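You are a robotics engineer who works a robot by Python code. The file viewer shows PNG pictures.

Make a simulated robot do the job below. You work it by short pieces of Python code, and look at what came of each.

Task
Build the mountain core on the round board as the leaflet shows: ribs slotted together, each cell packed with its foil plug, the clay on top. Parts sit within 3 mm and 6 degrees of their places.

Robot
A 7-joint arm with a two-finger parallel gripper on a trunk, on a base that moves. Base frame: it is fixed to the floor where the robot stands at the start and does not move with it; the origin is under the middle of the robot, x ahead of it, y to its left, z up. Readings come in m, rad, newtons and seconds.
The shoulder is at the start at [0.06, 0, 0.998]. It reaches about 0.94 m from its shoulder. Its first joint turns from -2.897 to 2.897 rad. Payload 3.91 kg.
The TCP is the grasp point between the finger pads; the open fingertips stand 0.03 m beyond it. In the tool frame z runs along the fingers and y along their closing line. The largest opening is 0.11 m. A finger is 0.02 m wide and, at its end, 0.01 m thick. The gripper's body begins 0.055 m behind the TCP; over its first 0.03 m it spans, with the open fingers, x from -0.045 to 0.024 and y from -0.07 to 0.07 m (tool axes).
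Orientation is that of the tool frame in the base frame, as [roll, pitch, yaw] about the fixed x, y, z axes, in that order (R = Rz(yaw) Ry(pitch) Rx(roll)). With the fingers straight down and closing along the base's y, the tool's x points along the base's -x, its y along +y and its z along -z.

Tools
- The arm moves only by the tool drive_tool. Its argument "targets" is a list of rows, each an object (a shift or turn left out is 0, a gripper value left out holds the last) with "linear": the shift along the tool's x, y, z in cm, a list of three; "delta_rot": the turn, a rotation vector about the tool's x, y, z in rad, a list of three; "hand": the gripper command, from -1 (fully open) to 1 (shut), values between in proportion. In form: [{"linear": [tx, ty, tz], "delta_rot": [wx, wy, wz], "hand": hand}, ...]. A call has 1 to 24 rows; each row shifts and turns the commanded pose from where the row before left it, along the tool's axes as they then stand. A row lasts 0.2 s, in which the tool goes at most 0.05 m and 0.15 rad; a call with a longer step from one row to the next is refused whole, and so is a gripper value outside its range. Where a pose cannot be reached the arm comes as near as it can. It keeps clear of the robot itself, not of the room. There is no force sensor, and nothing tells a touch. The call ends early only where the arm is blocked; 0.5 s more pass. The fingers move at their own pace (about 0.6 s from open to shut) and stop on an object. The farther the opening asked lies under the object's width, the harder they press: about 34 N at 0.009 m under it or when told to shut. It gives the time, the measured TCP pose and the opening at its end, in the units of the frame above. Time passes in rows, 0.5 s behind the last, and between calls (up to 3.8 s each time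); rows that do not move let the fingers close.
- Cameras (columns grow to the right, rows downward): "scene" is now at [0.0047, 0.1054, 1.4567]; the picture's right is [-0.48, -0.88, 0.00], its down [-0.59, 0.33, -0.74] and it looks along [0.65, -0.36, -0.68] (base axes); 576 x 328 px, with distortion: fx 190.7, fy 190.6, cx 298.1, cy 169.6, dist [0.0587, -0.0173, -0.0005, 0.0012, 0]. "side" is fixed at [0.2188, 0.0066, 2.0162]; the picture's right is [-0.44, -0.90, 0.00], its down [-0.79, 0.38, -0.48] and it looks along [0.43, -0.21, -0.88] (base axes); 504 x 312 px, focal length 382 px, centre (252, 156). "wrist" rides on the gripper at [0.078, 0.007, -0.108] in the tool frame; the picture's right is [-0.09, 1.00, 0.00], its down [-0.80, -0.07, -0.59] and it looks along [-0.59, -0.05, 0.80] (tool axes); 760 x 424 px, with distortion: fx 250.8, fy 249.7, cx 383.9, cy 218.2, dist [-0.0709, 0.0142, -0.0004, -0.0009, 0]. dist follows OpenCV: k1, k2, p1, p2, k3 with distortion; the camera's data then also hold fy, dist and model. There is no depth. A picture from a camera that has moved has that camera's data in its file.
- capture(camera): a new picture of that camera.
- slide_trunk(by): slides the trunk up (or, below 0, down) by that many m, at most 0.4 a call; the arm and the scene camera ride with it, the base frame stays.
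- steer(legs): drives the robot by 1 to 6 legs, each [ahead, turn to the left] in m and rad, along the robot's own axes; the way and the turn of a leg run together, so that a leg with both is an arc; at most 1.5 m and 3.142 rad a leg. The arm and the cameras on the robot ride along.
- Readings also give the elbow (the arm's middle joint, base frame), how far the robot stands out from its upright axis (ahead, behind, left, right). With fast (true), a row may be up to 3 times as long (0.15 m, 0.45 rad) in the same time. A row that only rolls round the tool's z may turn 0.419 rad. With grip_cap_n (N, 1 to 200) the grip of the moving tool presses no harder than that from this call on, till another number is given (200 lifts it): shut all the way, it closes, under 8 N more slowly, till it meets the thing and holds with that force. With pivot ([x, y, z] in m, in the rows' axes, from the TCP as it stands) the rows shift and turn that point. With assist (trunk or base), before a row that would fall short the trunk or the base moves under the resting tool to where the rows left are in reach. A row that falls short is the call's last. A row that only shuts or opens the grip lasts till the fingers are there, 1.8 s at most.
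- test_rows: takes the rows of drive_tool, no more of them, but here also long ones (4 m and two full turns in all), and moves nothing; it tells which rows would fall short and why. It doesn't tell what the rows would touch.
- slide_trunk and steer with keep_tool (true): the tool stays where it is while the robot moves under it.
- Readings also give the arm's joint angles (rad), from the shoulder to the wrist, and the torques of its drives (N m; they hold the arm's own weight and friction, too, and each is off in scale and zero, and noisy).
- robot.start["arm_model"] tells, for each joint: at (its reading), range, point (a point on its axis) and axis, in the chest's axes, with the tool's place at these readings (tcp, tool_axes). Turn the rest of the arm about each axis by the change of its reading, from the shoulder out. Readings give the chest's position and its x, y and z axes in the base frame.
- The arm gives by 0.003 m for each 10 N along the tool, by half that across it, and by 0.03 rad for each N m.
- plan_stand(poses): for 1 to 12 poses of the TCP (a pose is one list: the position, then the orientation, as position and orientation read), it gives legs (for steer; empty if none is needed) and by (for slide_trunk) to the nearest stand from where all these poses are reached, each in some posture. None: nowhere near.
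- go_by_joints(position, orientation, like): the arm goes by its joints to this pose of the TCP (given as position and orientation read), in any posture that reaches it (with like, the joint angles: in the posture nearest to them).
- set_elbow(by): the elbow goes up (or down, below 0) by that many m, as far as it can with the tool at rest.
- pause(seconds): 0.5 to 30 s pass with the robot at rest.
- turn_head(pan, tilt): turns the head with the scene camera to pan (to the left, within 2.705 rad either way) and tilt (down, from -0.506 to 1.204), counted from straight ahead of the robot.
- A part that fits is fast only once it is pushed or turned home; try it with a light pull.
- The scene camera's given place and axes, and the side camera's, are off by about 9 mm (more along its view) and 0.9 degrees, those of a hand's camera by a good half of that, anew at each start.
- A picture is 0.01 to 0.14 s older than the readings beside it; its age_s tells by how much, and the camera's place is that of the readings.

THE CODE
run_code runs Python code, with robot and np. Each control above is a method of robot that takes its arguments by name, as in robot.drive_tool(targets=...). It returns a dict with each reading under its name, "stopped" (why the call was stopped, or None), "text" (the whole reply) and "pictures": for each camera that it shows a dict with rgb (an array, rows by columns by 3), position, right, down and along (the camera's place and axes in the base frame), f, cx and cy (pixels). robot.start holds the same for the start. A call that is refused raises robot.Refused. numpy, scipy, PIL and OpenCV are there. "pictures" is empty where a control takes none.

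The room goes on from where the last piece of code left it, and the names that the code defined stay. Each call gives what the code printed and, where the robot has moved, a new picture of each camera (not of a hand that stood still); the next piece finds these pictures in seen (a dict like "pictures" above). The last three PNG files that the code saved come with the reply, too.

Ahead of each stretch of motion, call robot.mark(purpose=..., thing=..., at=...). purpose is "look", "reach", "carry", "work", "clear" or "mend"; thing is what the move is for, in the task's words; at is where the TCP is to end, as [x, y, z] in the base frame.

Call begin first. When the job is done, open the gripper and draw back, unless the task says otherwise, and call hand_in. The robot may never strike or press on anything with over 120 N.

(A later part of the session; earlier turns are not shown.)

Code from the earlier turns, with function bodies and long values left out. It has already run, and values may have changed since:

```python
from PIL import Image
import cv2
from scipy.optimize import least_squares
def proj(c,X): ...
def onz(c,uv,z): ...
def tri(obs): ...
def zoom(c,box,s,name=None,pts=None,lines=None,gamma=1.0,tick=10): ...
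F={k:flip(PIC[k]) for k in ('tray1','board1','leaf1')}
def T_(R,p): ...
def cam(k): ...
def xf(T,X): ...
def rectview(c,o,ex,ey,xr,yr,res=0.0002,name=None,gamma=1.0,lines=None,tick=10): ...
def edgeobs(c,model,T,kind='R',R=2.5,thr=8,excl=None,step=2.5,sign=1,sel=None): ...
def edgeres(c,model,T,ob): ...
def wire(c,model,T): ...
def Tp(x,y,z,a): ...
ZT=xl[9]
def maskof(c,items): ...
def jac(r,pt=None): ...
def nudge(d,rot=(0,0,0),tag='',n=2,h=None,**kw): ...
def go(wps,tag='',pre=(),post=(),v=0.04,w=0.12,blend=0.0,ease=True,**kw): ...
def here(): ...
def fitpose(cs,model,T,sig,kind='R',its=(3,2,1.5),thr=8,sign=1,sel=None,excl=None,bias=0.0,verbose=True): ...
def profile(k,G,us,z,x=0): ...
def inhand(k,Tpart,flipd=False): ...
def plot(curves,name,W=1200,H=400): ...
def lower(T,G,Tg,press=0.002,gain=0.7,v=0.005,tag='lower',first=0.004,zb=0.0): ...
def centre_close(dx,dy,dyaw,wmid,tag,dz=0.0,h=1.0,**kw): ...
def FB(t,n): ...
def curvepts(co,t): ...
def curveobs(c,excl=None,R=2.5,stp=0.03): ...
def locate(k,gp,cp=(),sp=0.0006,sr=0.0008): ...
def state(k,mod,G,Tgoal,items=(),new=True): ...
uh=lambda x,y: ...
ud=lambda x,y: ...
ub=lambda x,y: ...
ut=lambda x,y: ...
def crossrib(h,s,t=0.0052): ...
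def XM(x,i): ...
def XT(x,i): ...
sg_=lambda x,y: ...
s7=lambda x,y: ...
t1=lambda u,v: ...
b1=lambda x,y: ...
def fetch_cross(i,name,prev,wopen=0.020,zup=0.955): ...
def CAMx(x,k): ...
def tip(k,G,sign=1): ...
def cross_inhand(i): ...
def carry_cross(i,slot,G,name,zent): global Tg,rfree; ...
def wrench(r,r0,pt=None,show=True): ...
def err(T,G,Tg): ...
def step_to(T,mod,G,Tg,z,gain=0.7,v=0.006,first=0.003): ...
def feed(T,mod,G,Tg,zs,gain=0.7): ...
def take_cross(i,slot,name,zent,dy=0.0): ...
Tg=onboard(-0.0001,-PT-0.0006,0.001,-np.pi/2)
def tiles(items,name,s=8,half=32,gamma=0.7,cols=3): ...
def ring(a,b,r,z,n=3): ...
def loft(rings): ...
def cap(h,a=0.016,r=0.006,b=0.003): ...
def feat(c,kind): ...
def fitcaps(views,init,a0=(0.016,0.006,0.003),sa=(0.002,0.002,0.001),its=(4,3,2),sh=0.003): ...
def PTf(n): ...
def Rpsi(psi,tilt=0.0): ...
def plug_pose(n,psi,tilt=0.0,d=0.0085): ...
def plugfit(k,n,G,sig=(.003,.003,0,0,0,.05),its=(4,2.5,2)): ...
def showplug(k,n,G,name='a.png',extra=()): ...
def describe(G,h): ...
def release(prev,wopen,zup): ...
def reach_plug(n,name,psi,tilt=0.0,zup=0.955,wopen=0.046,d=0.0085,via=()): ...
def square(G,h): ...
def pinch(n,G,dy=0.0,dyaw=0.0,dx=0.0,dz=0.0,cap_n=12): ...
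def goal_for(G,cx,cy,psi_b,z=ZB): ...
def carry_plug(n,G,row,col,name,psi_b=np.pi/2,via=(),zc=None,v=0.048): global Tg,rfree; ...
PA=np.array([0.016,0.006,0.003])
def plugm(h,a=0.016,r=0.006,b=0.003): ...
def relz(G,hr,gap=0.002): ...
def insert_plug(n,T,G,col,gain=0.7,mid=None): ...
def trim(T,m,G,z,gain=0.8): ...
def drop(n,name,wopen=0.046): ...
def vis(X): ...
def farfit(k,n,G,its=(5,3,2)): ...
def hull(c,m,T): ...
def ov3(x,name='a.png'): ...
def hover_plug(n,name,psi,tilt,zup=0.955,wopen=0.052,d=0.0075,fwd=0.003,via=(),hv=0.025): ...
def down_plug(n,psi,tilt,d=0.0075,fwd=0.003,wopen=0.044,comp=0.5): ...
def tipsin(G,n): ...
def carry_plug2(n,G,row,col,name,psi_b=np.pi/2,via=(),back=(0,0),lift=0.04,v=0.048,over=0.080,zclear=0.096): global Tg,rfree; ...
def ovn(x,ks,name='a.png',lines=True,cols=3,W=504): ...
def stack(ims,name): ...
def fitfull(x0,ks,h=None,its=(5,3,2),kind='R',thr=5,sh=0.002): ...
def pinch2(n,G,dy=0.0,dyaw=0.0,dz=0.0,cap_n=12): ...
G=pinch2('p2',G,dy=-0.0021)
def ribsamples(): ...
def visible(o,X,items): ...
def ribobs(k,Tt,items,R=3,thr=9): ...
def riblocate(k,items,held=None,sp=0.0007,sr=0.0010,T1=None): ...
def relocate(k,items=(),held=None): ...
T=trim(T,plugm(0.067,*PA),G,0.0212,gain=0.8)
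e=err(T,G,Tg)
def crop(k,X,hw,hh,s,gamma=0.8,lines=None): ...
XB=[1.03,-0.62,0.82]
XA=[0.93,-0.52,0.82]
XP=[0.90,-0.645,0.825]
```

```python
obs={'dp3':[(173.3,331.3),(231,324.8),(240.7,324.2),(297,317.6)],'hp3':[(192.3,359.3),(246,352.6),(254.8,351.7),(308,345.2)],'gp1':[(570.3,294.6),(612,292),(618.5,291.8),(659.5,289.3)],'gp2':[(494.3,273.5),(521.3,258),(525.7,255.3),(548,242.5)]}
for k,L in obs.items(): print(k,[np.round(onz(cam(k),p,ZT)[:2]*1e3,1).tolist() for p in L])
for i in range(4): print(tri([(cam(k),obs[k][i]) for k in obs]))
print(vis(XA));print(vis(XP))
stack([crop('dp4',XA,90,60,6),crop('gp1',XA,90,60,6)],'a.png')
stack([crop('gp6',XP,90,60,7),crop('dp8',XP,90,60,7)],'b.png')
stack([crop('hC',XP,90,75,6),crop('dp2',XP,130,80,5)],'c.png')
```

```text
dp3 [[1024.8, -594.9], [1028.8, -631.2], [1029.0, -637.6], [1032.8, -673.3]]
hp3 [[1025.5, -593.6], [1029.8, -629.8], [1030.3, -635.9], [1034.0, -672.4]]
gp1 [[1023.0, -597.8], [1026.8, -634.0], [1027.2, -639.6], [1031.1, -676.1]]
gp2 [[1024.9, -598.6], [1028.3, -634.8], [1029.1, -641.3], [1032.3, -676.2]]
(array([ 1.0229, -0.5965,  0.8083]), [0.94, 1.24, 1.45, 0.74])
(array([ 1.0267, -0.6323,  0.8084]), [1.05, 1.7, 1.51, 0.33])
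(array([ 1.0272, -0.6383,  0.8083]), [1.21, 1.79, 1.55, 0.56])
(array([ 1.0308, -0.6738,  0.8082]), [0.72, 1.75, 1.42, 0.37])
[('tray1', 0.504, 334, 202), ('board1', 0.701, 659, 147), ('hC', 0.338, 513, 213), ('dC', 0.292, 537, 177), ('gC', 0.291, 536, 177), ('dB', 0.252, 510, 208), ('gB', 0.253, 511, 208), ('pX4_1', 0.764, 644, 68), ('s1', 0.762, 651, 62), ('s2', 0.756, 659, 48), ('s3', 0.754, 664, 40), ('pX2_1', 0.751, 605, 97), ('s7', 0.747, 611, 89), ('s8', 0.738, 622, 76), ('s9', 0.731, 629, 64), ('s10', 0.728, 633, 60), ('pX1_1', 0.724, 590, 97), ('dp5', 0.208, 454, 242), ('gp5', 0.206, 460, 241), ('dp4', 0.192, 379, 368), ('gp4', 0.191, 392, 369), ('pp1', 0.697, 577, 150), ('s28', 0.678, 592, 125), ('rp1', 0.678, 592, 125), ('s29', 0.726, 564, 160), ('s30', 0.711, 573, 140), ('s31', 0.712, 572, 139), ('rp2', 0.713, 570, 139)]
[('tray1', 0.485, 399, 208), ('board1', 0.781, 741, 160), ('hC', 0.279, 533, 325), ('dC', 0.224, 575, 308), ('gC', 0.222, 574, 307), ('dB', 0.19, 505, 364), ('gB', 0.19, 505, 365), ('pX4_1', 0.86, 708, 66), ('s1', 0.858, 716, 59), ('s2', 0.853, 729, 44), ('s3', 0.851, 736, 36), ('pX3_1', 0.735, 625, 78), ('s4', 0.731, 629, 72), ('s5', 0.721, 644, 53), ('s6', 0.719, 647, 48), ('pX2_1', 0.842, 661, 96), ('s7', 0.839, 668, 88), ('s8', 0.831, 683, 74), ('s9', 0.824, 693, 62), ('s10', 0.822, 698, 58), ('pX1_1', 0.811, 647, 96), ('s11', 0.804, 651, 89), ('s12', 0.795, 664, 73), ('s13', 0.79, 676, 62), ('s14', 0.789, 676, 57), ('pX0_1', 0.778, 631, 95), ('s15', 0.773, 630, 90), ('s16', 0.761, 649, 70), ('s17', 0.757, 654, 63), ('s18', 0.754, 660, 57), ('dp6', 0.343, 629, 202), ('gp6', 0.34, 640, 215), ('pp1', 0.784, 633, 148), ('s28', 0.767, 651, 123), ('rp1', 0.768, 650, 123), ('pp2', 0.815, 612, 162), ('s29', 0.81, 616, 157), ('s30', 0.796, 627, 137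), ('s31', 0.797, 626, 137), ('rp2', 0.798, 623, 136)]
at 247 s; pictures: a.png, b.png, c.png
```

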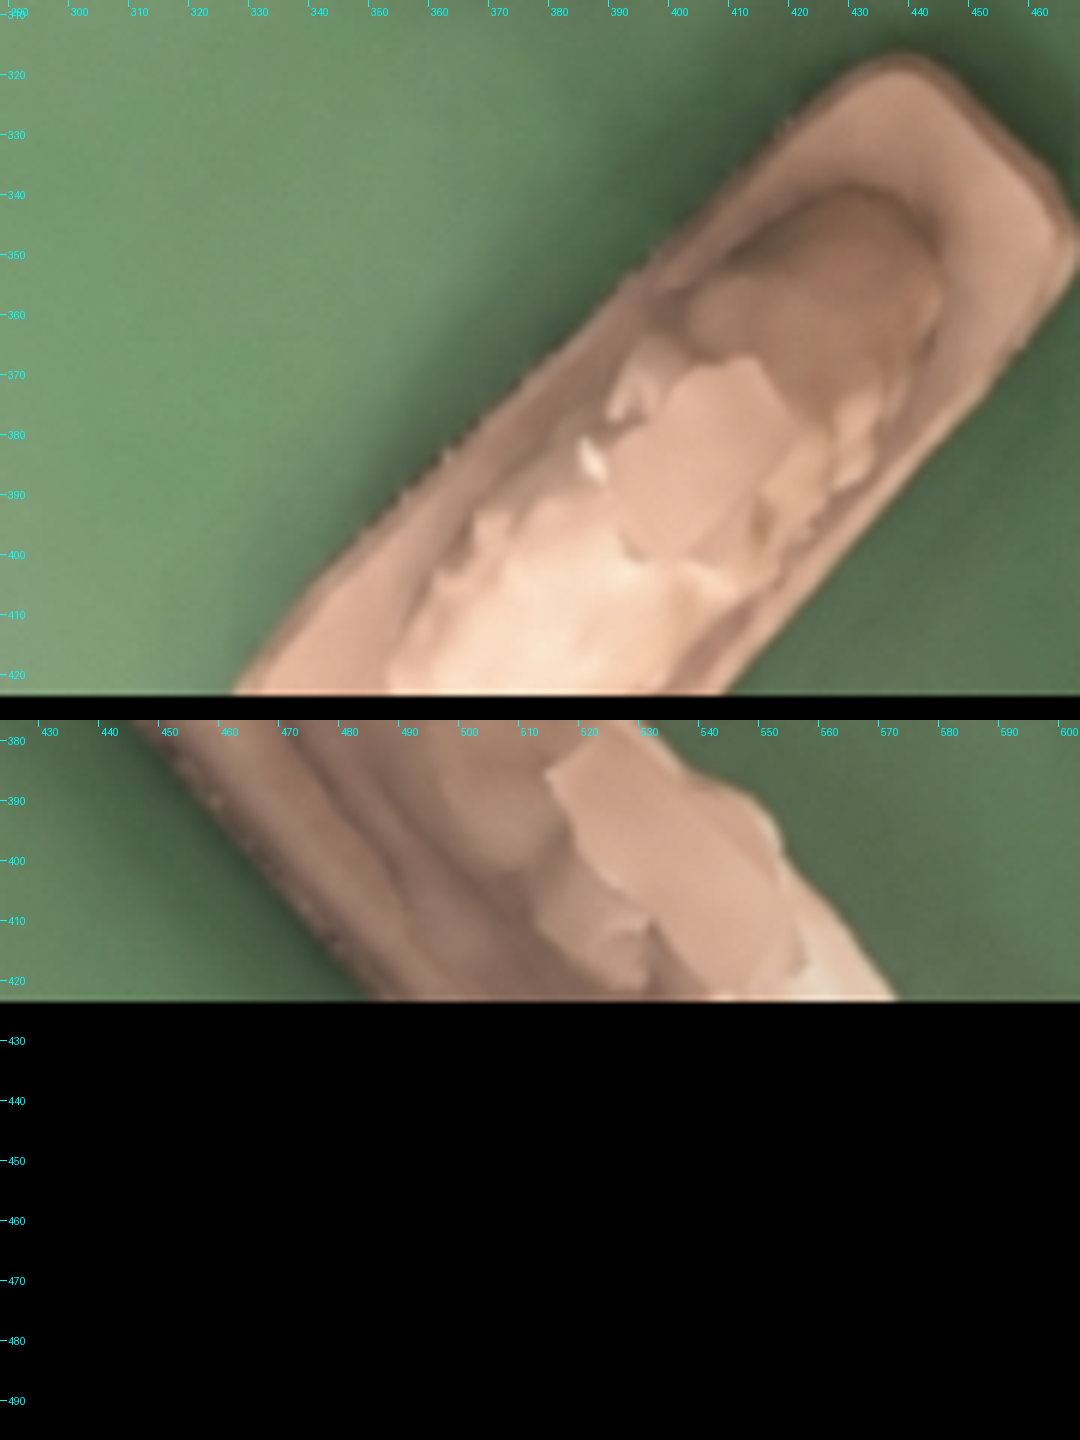

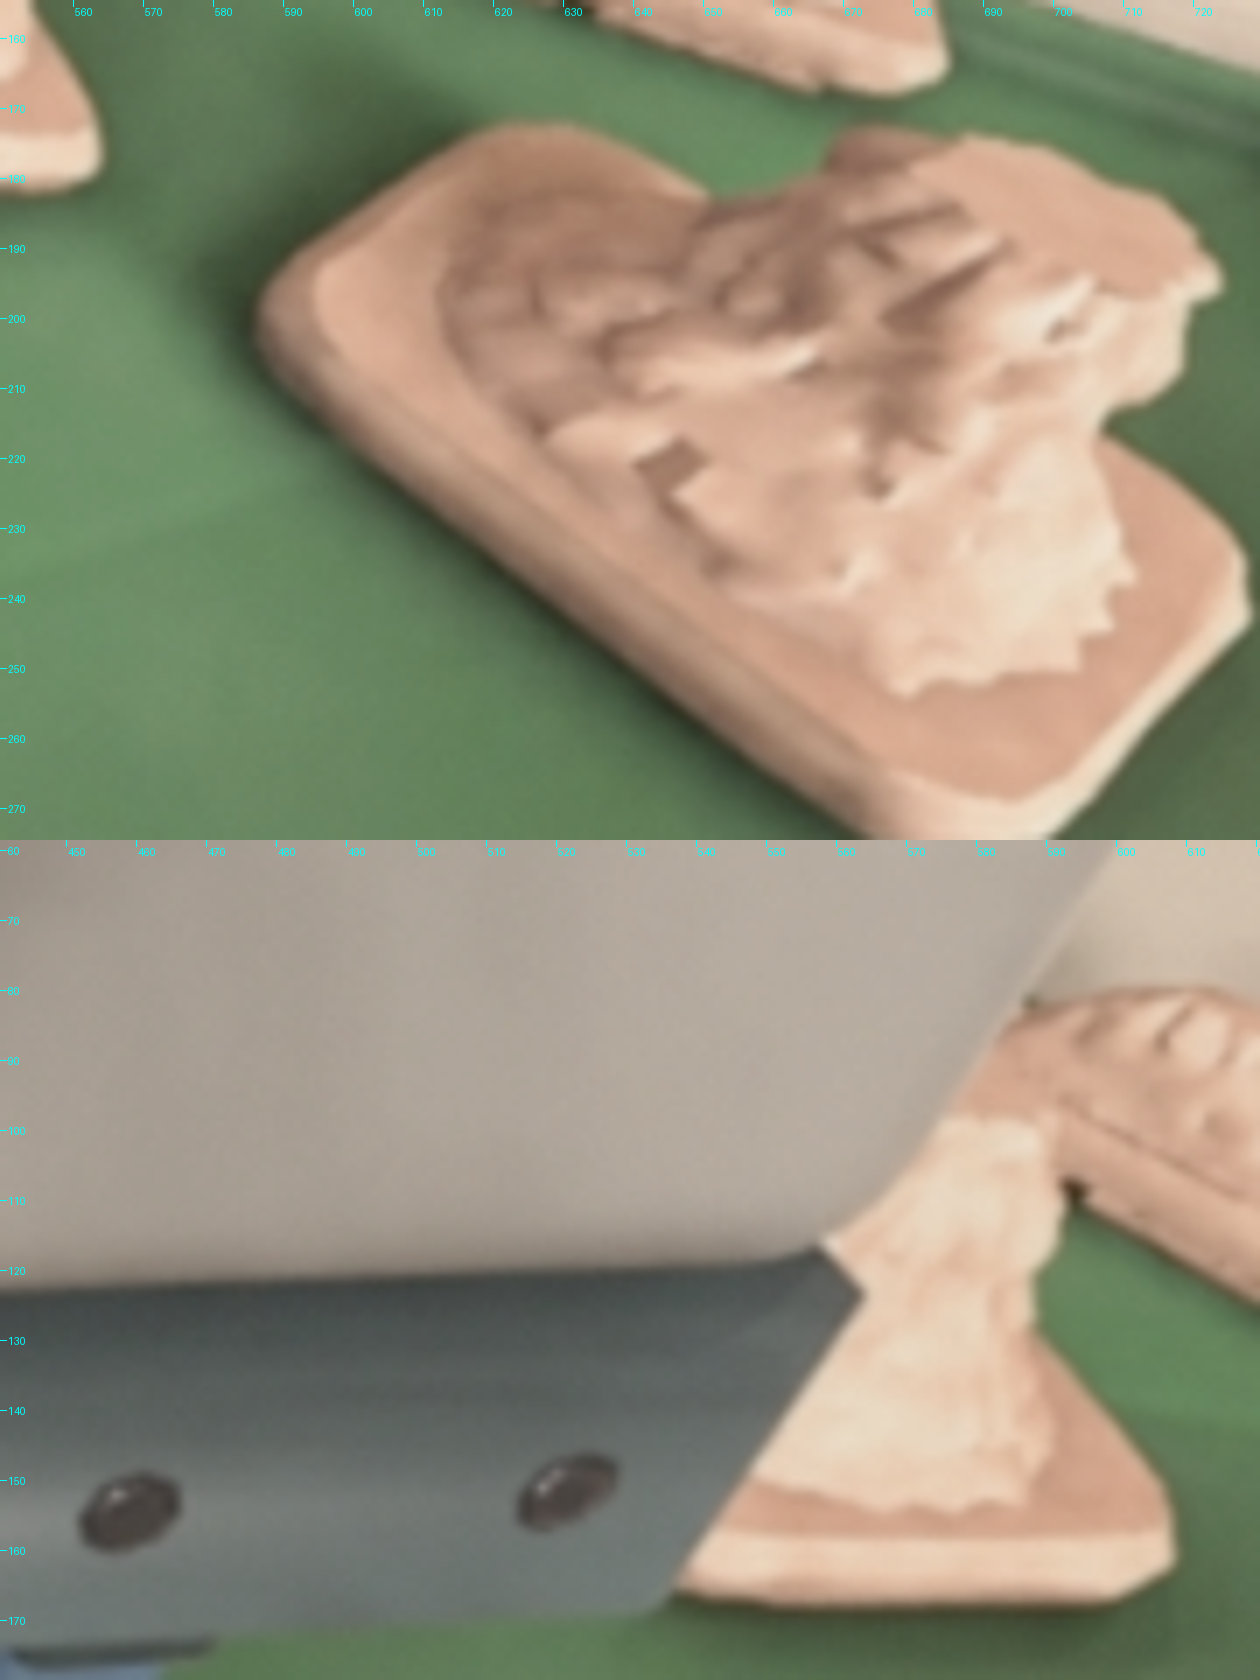

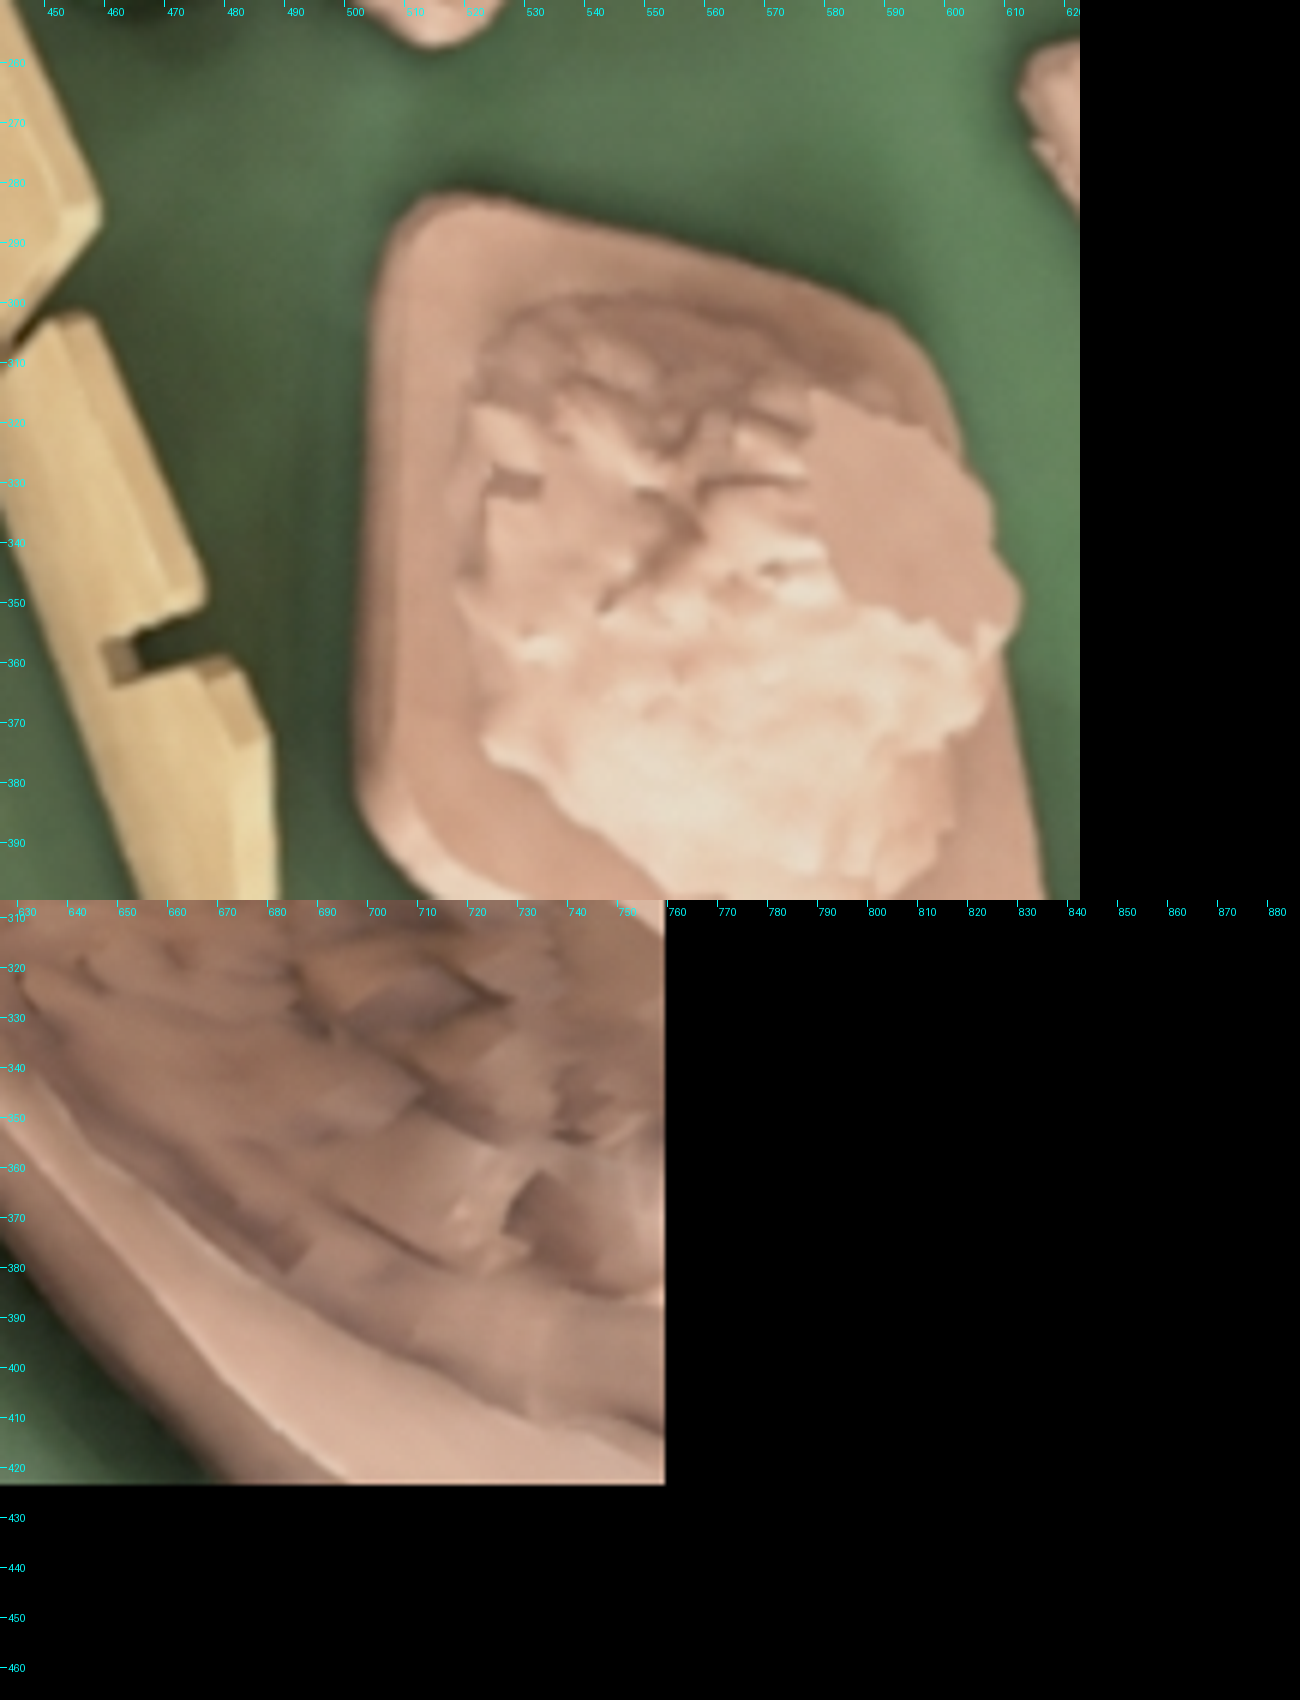

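```python
c=cam('dp5')
Q=[onz(c,p,0.818) for p in[(498,211),(529,236),(409,282),(439,316)]];print(np.round(Q,4))
ce=np.mean(Q,0);d=(Q[0]+Q[1]-Q[2]-Q[3])/2;print(ce,np.degrees(np.arctan2(d[1],d[0])),np.linalg.norm(d))
def slab(a,b,r,z0,z1,ct,cb,n=4):
    return loft([ring(a-cb,b-cb,max(r-cb,.001),z0,n),ring(a,b,r,z0+cb,n),ring(a,b,r,z1-ct,n),ring(a-ct,b-ct,max(r-ct,.001),z1,n)])
def box(x0,x1,y0,y1,z0,z1): return loft([[(x1,y1,z),(x0,y1,z),(x0,y0,z),(x1,y0,z)] for z in(z0,z1)])
def join(*ms):
    V=[];E=[];Fa=[];o=0
    for v,e,f in ms: V.append(v);E+=[(i+o,j+o) for i,j in e];Fa+=[[i+o for i in q] for q in f];o+=len(v)
    return np.concatenate(V),E,Fa
def ridgem(s):
    a,b,r,z0,z1,ct,cb,bw,zb=s
    return join(slab(a,b,r,z0,z1,ct,cb),box(0.003,0.0389,-bw,bw,zb,z0+cb),box(-0.0389,-0.003,-bw,bw,zb,z0+cb))
s0=np.array([0.048,0.017,0.006,0.005,0.014,0.002,0.002,0.0165,0.001])
CL={'A':np.array([ce[0],ce[1],np.arctan2(d[1],d[0])]),'B':np.array([1.0433,-0.6335,np.radians(-84.2)])}
def ovc(m,Tt,ks,name,W=760,H=470,cols=2,lines=True,dT=None):
    ims=[]
    for k in ks:
        c=cam(k);T1=Tt if dT is None or k not in dT else T_(np.eye(3),dT[k])@Tt;p=proj(c,xf(T1,m[0]));ce=(p.min(0)+p.max(0))/2;sz=(p.max(0)-p.min(0))*1.12+8;s=max(int(min(W/sz[0],H/sz[1])),1)
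        u,v=int(ce[0]),int(ce[1]);ims.append(zoom(c,(u-W//(2*s),v-H//(2*s),u+W//(2*s),v+H//(2*s)),s,lines=wire(c,m,T1) if lines else None,gamma=0.8))
    im=Image.new('RGB',(W*min(cols,len(ims)),H*((len(ims)+cols-1)//cols)))
    for i,a in enumerate(ims): im.paste(a,(W*(i%cols),H*(i//cols)))
    im.save(name)
CT=lambda n:Tp(CL[n][0],CL[n][1],ZT,CL[n][2])
ovc(ridgem(s0),CT('A'),['dp5','dp4','dB','dC','tray1','gp1'],'a.png');ovc(ridgem(s0),CT('B'),['dp3','gp1','gp2','hC','gp6','dp5'],'b.png')
```

```text
[[ 0.9713 -0.4833  0.818 ]
 [ 0.9929 -0.5066  0.818 ]
 [ 0.8955 -0.5552  0.818 ]
 [ 0.9164 -0.5767  0.818 ]]
[ 0.944  -0.5304  0.818 ] 42.98842969376782 0.10417565332921477
at 247 s; pictures: a.png, b.png
```

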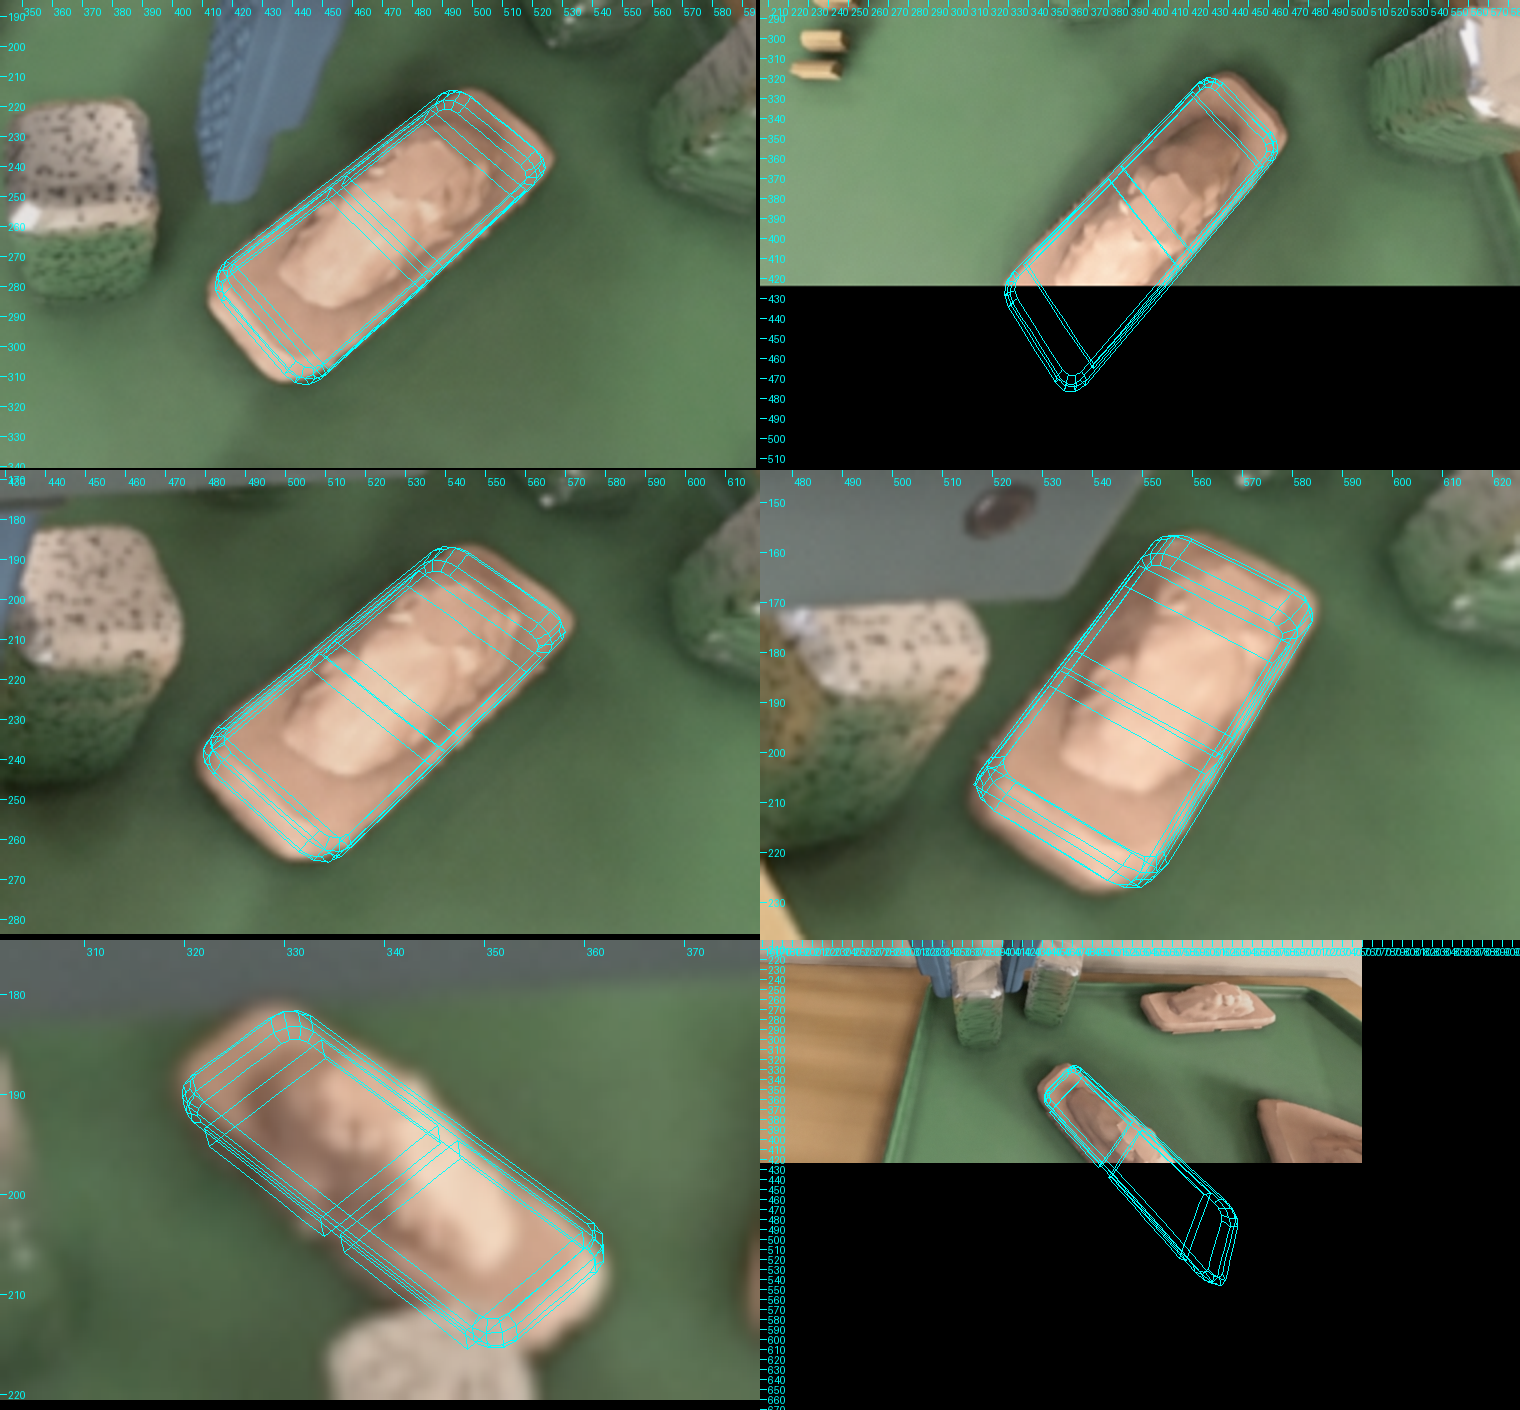

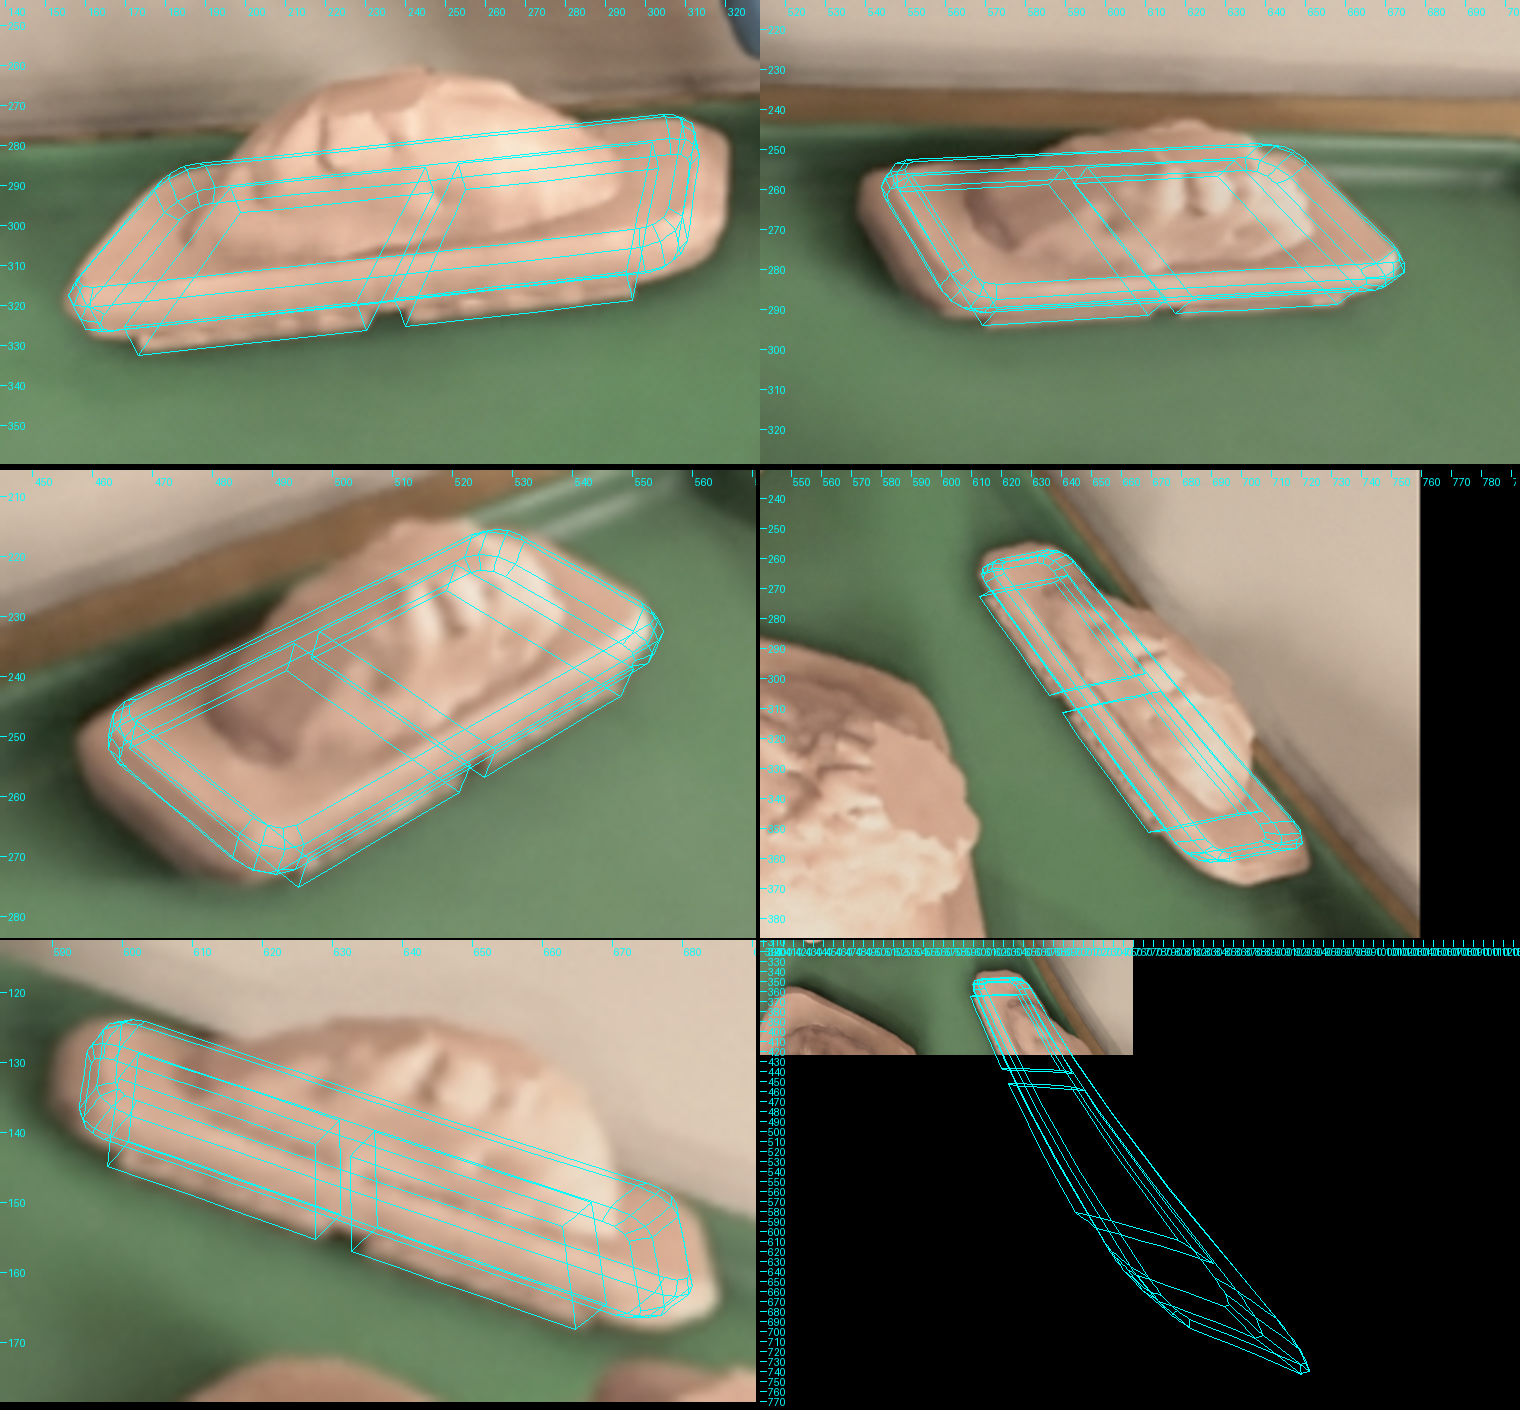

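```python
def slab2(a,b,r,z0,za,zb,z1,ctx,cty,cbx,cby,n=4):
    return loft([ring(a-cbx,b-cby,r,z0,n),ring(a,b,r,za,n),ring(a,b,r,zb,n),ring(a-ctx,b-cty,r,z1,n)])
def ridgem(s):
    return join(slab2(*s[:11]),box(s[13],s[14],-s[11],s[11],s[12],s[4]),box(-s[14],-s[13],-s[11],s[11],s[12],s[4]))
s0=np.array([0.052,0.017,0.006,0.004,0.0065,0.010,0.0135,0.004,0.0015,0.004,0.0015,0.0165,0.0015,0.003,0.0389])
ss=np.array([.003,.002,.002,.002,.002,.002,.002,.002,.001,.002,.001,.002,.001,.0005,.0005])
HUMP=loft([ring(0.036,0.015,0.010,0.014),ring(0.033,0.014,0.010,0.026),ring(0.018,0.011,0.008,0.038)])
def fitclay(views,init,s0,ss,mk,hump,its=(4,3,2,2),sv=0.0007,extra=()):
    ns=list(views);ks=sorted({k for n in ns for k in views[n]});S=len(s0)
    x=np.r_[s0,np.concatenate([init[n] for n in ns]),np.zeros(3*len(ks))];x0=x.copy();sg=np.r_[ss,[0.004,0.004,0.1]*len(ns),[sv]*3*len(ks)];o=S+3*len(ns)
    Tt=lambda x,i,k:T_(np.eye(3),x[o+3*ks.index(k):o+3*ks.index(k)+3])@Tp(x[S+3*i],x[S+3*i+1],ZT,x[S+3*i+2]);CC={k:cam(k) for k in ks}
    for R in its:
        m=mk(x[:S]);OB={}
        for i,n in enumerate(ns):
            for k in views[n]:
                ex=cv2.dilate(maskof(CC[k],[(hump,Tt(x,i,k))]),np.ones((3,3),np.uint8))
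                inner=maskof(CC[k],[(m,Tt(x,i,k))]);out=ex&(1-cv2.dilate(inner,np.ones((5,5),np.uint8)));ex=cv2.dilate(out,np.ones((9,9),np.uint8))
                OB[i,k]=edgeobs(CC[k],m,Tt(x,i,k),kind='R',R=R,thr=10,step=2.0,excl=ex)
        def f(x):
            m=mk(x[:S]);return np.concatenate([edgeres(CC[k],m,Tt(x,i,k),ob)/0.7 for (i,k),ob in OB.items()]+[(x-x0)/sg]+[(proj(CC[k],xf(Tt(x,ns.index(n),k),fn(x[:S])))[0]-uv)/0.4 for n,k,fn,uv in extra])
        s=least_squares(f,x,x_scale=sg,loss='soft_l1',max_nfev=12);x=s.x
    print('shape mm',np.round(x[:S]*1e3,1),'med',round(np.median(abs(s.fun))*.7,2))
    out={n:x[S+3*i:S+3*i+3] for i,n in enumerate(ns)}
    for i,n in enumerate(ns): print(n,np.round(out[n],4),round(np.degrees(out[n][2]),2),[len(OB[i,k]) for k in views[n]])
    dT={k:x[o+3*j:o+3*j+3] for j,k in enumerate(ks)};print({k:np.round(v*1e3,1).tolist() for k,v in dT.items()})
    return x[:S],out,dT
fns=[lambda s:[-s[14],-s[11],s[12]],lambda s:[-s[13],-s[11],s[12]],lambda s:[s[13],-s[11],s[12]],lambda s:[s[14],-s[11],s[12]]]
extra=[('B',k,fns[i],np.array(obs[k][i])) for k in obs for i in range(4)]
import time;t0=time.time()
SR,o,dT=fitclay({'A':['dp5','gp5','dp4','gp4','dB','dC','hC','gp1','dp1'],'B':['dp3','hp3','gp1','dp1','gp2','hC']},CL,s0,ss,ridgem,HUMP,extra=extra);CL.update(o);print(time.time()-t0)
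ovc(ridgem(SR),CT('A'),['dp5','dp4','dB','dC'],'a.png',dT=dT);ovc(ridgem(SR),CT('B'),['dp3','gp1','gp2','hC'],'b.png',dT=dT)
```

```text
shape mm [53.1 17.1 10.   4.2  6.8  9.7 12.5  2.6  1.4  1.5  0.7 17.3  2.1  3.1 38.8] med 0.22
A [ 0.9446 -0.5295  0.7292] 41.78 [206, 219, 299, 281, 223, 142, 207, 90, 90]
B [ 1.0441 -0.6338 -1.4686] -84.14 [131, 136, 102, 111, 70, 113]
{'dB': [0.0, -0.4, 1.3], 'dC': [-0.1, -0.3, 0.6], 'dp1': [-0.2, 1.9, 0.7], 'dp3': [0.4, -0.1, -0.6], 'dp4': [-1.1, -0.7, -1.1], 'dp5': [0.2, 0.3, 0.3], 'gp1': [-1.0, 1.9, -0.4], 'gp2': [1.3, -1.7, -0.9], 'gp4': [-2.1, -0.5, -0.3], 'gp5': [0.2, 0.5, 0.1], 'hC': [0.2, -0.2, -0.0], 'hp3': [0.6, 0.8, 0.8]}
25.345580101013184
at 247 s; pictures: a.png, b.png
```

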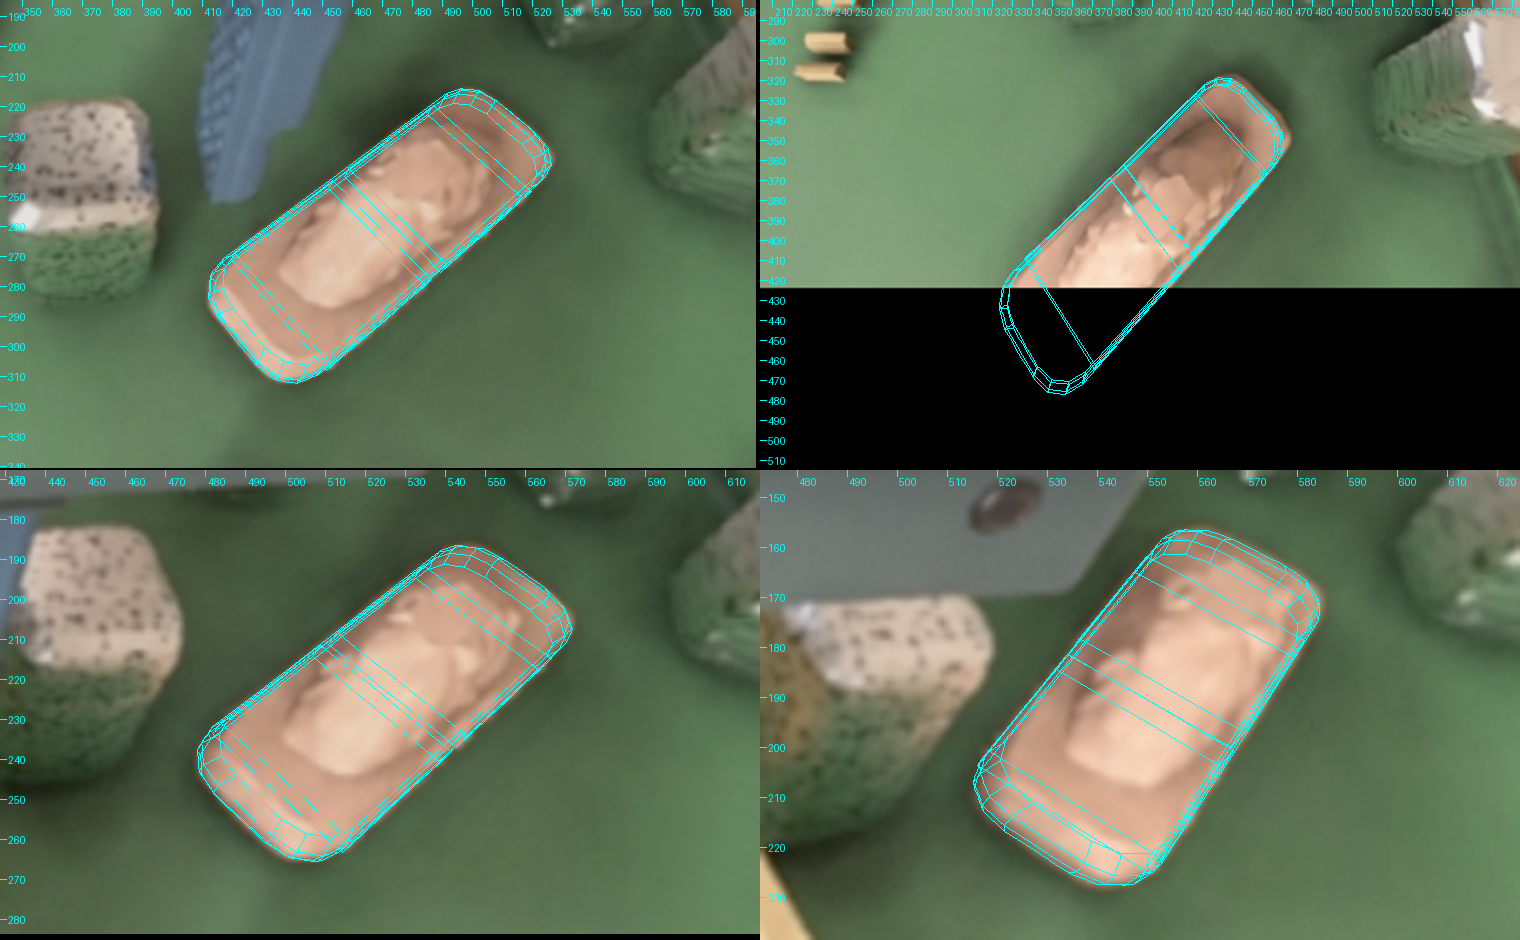

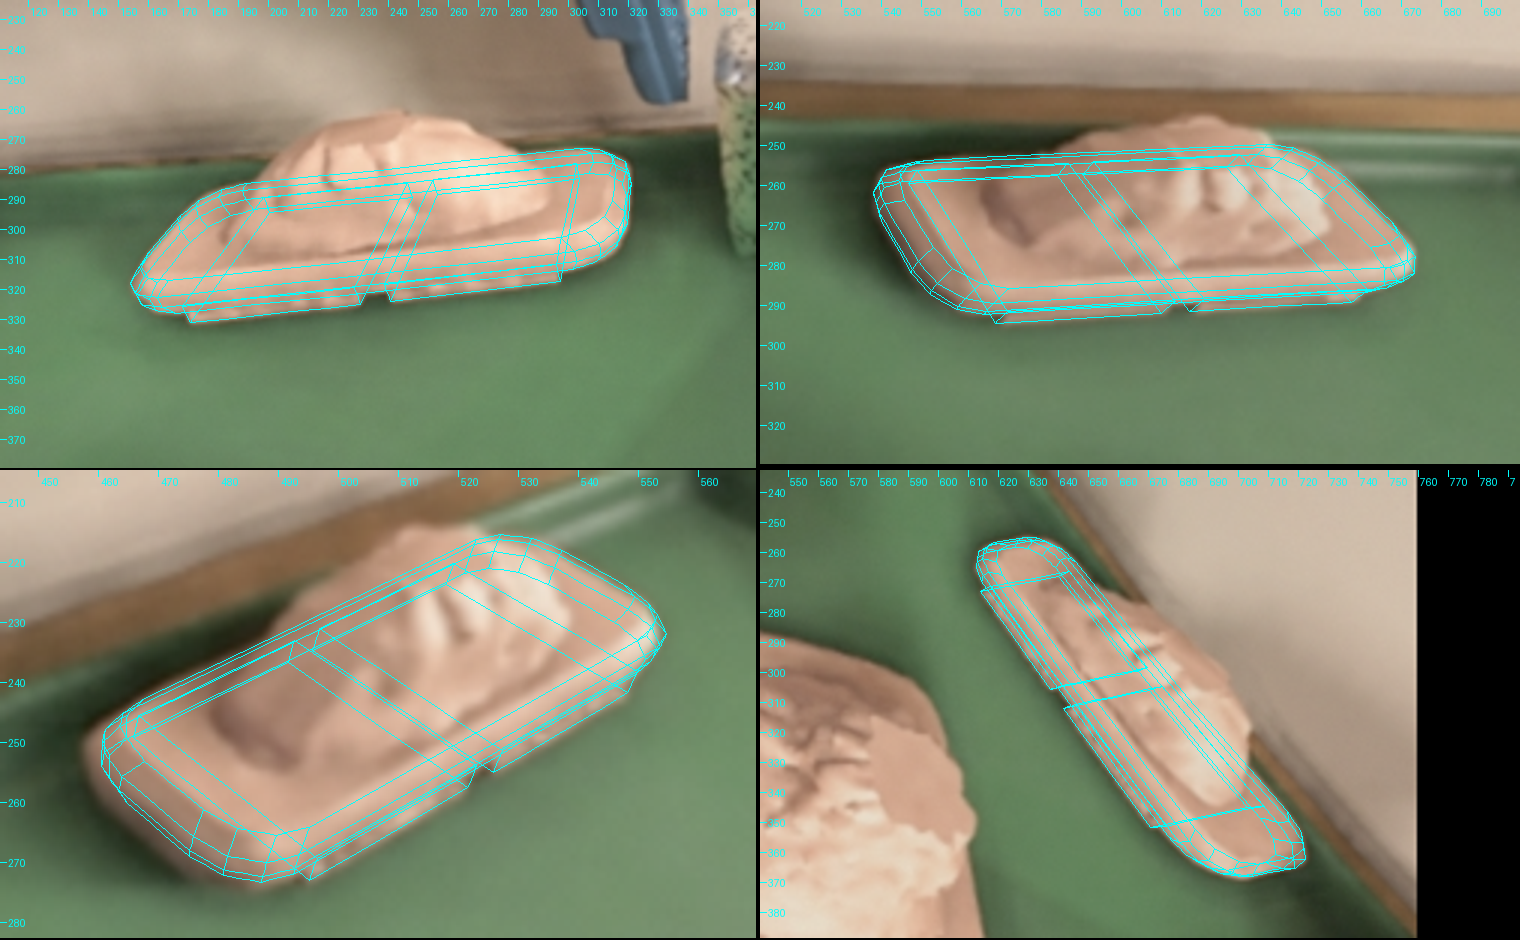

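```python
print(tri([(cam('dp4'),(414,367)),(cam('dp5'),(488.5,231))]),tri([(cam('dp4'),(386.5,383.5)),(cam('dp5'),(468,241.5))]))
Ti=np.linalg.inv(CT('A'))
X,_=tri([(cam('dp4'),(414,367)),(cam('dp5'),(488.5,231))]);zt=X[2];print(xf(Ti,X))
Ta=CT('A')
ims=[rectview(cam(k),xf(Ta,[0,0,zt-ZT]),Ta[:3,0],Ta[:3,1],(-0.06,0.06),(-0.025,0.025),res=0.00016,gamma=0.8) for k in['dp4','dp5','dB']]
Tb=CT('B');ims+=[rectview(cam(k),xf(Tb,[0,0,zt-ZT]),Tb[:3,0],Tb[:3,1],(-0.06,0.06),(-0.025,0.025),res=0.00016,gamma=0.8) for k in['gp1','hp3']]
stack(ims,'a.png')
# side profile of ridge B in its own mid plane
stack([rectview(cam(k),xf(Tb,[0,0,0]),Tb[:3,0],[0,0,1],(-0.06,0.06),(-0.02,0.05),res=0.00014,gamma=0.8) for k in['dp3','gp6','dp8']],'b.png')
print(tri([(cam('hC'),(578,314.5)),(cam('gp6'),(680,178.5))]),tri([(cam('hC'),(527,330)),(cam('gp6'),(645,221))]))
Image.fromarray(F['dC']['rgb']).resize((1520,848),Image.BICUBIC).save('c.png')
```

```text
(array([ 0.9501, -0.5195,  0.8398]), [0.5, 0.41]) (array([ 0.9344, -0.5283,  0.8377]), [0.43, 0.35])
[0.0107 0.0039 0.0338]
(array([ 0.916 , -0.6457,  0.8636]), [0.08, 0.07]) (array([ 0.8921, -0.6481,  0.8265]), [0.21, 0.2])
at 247 s; pictures: a.png, b.png, c.png
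```

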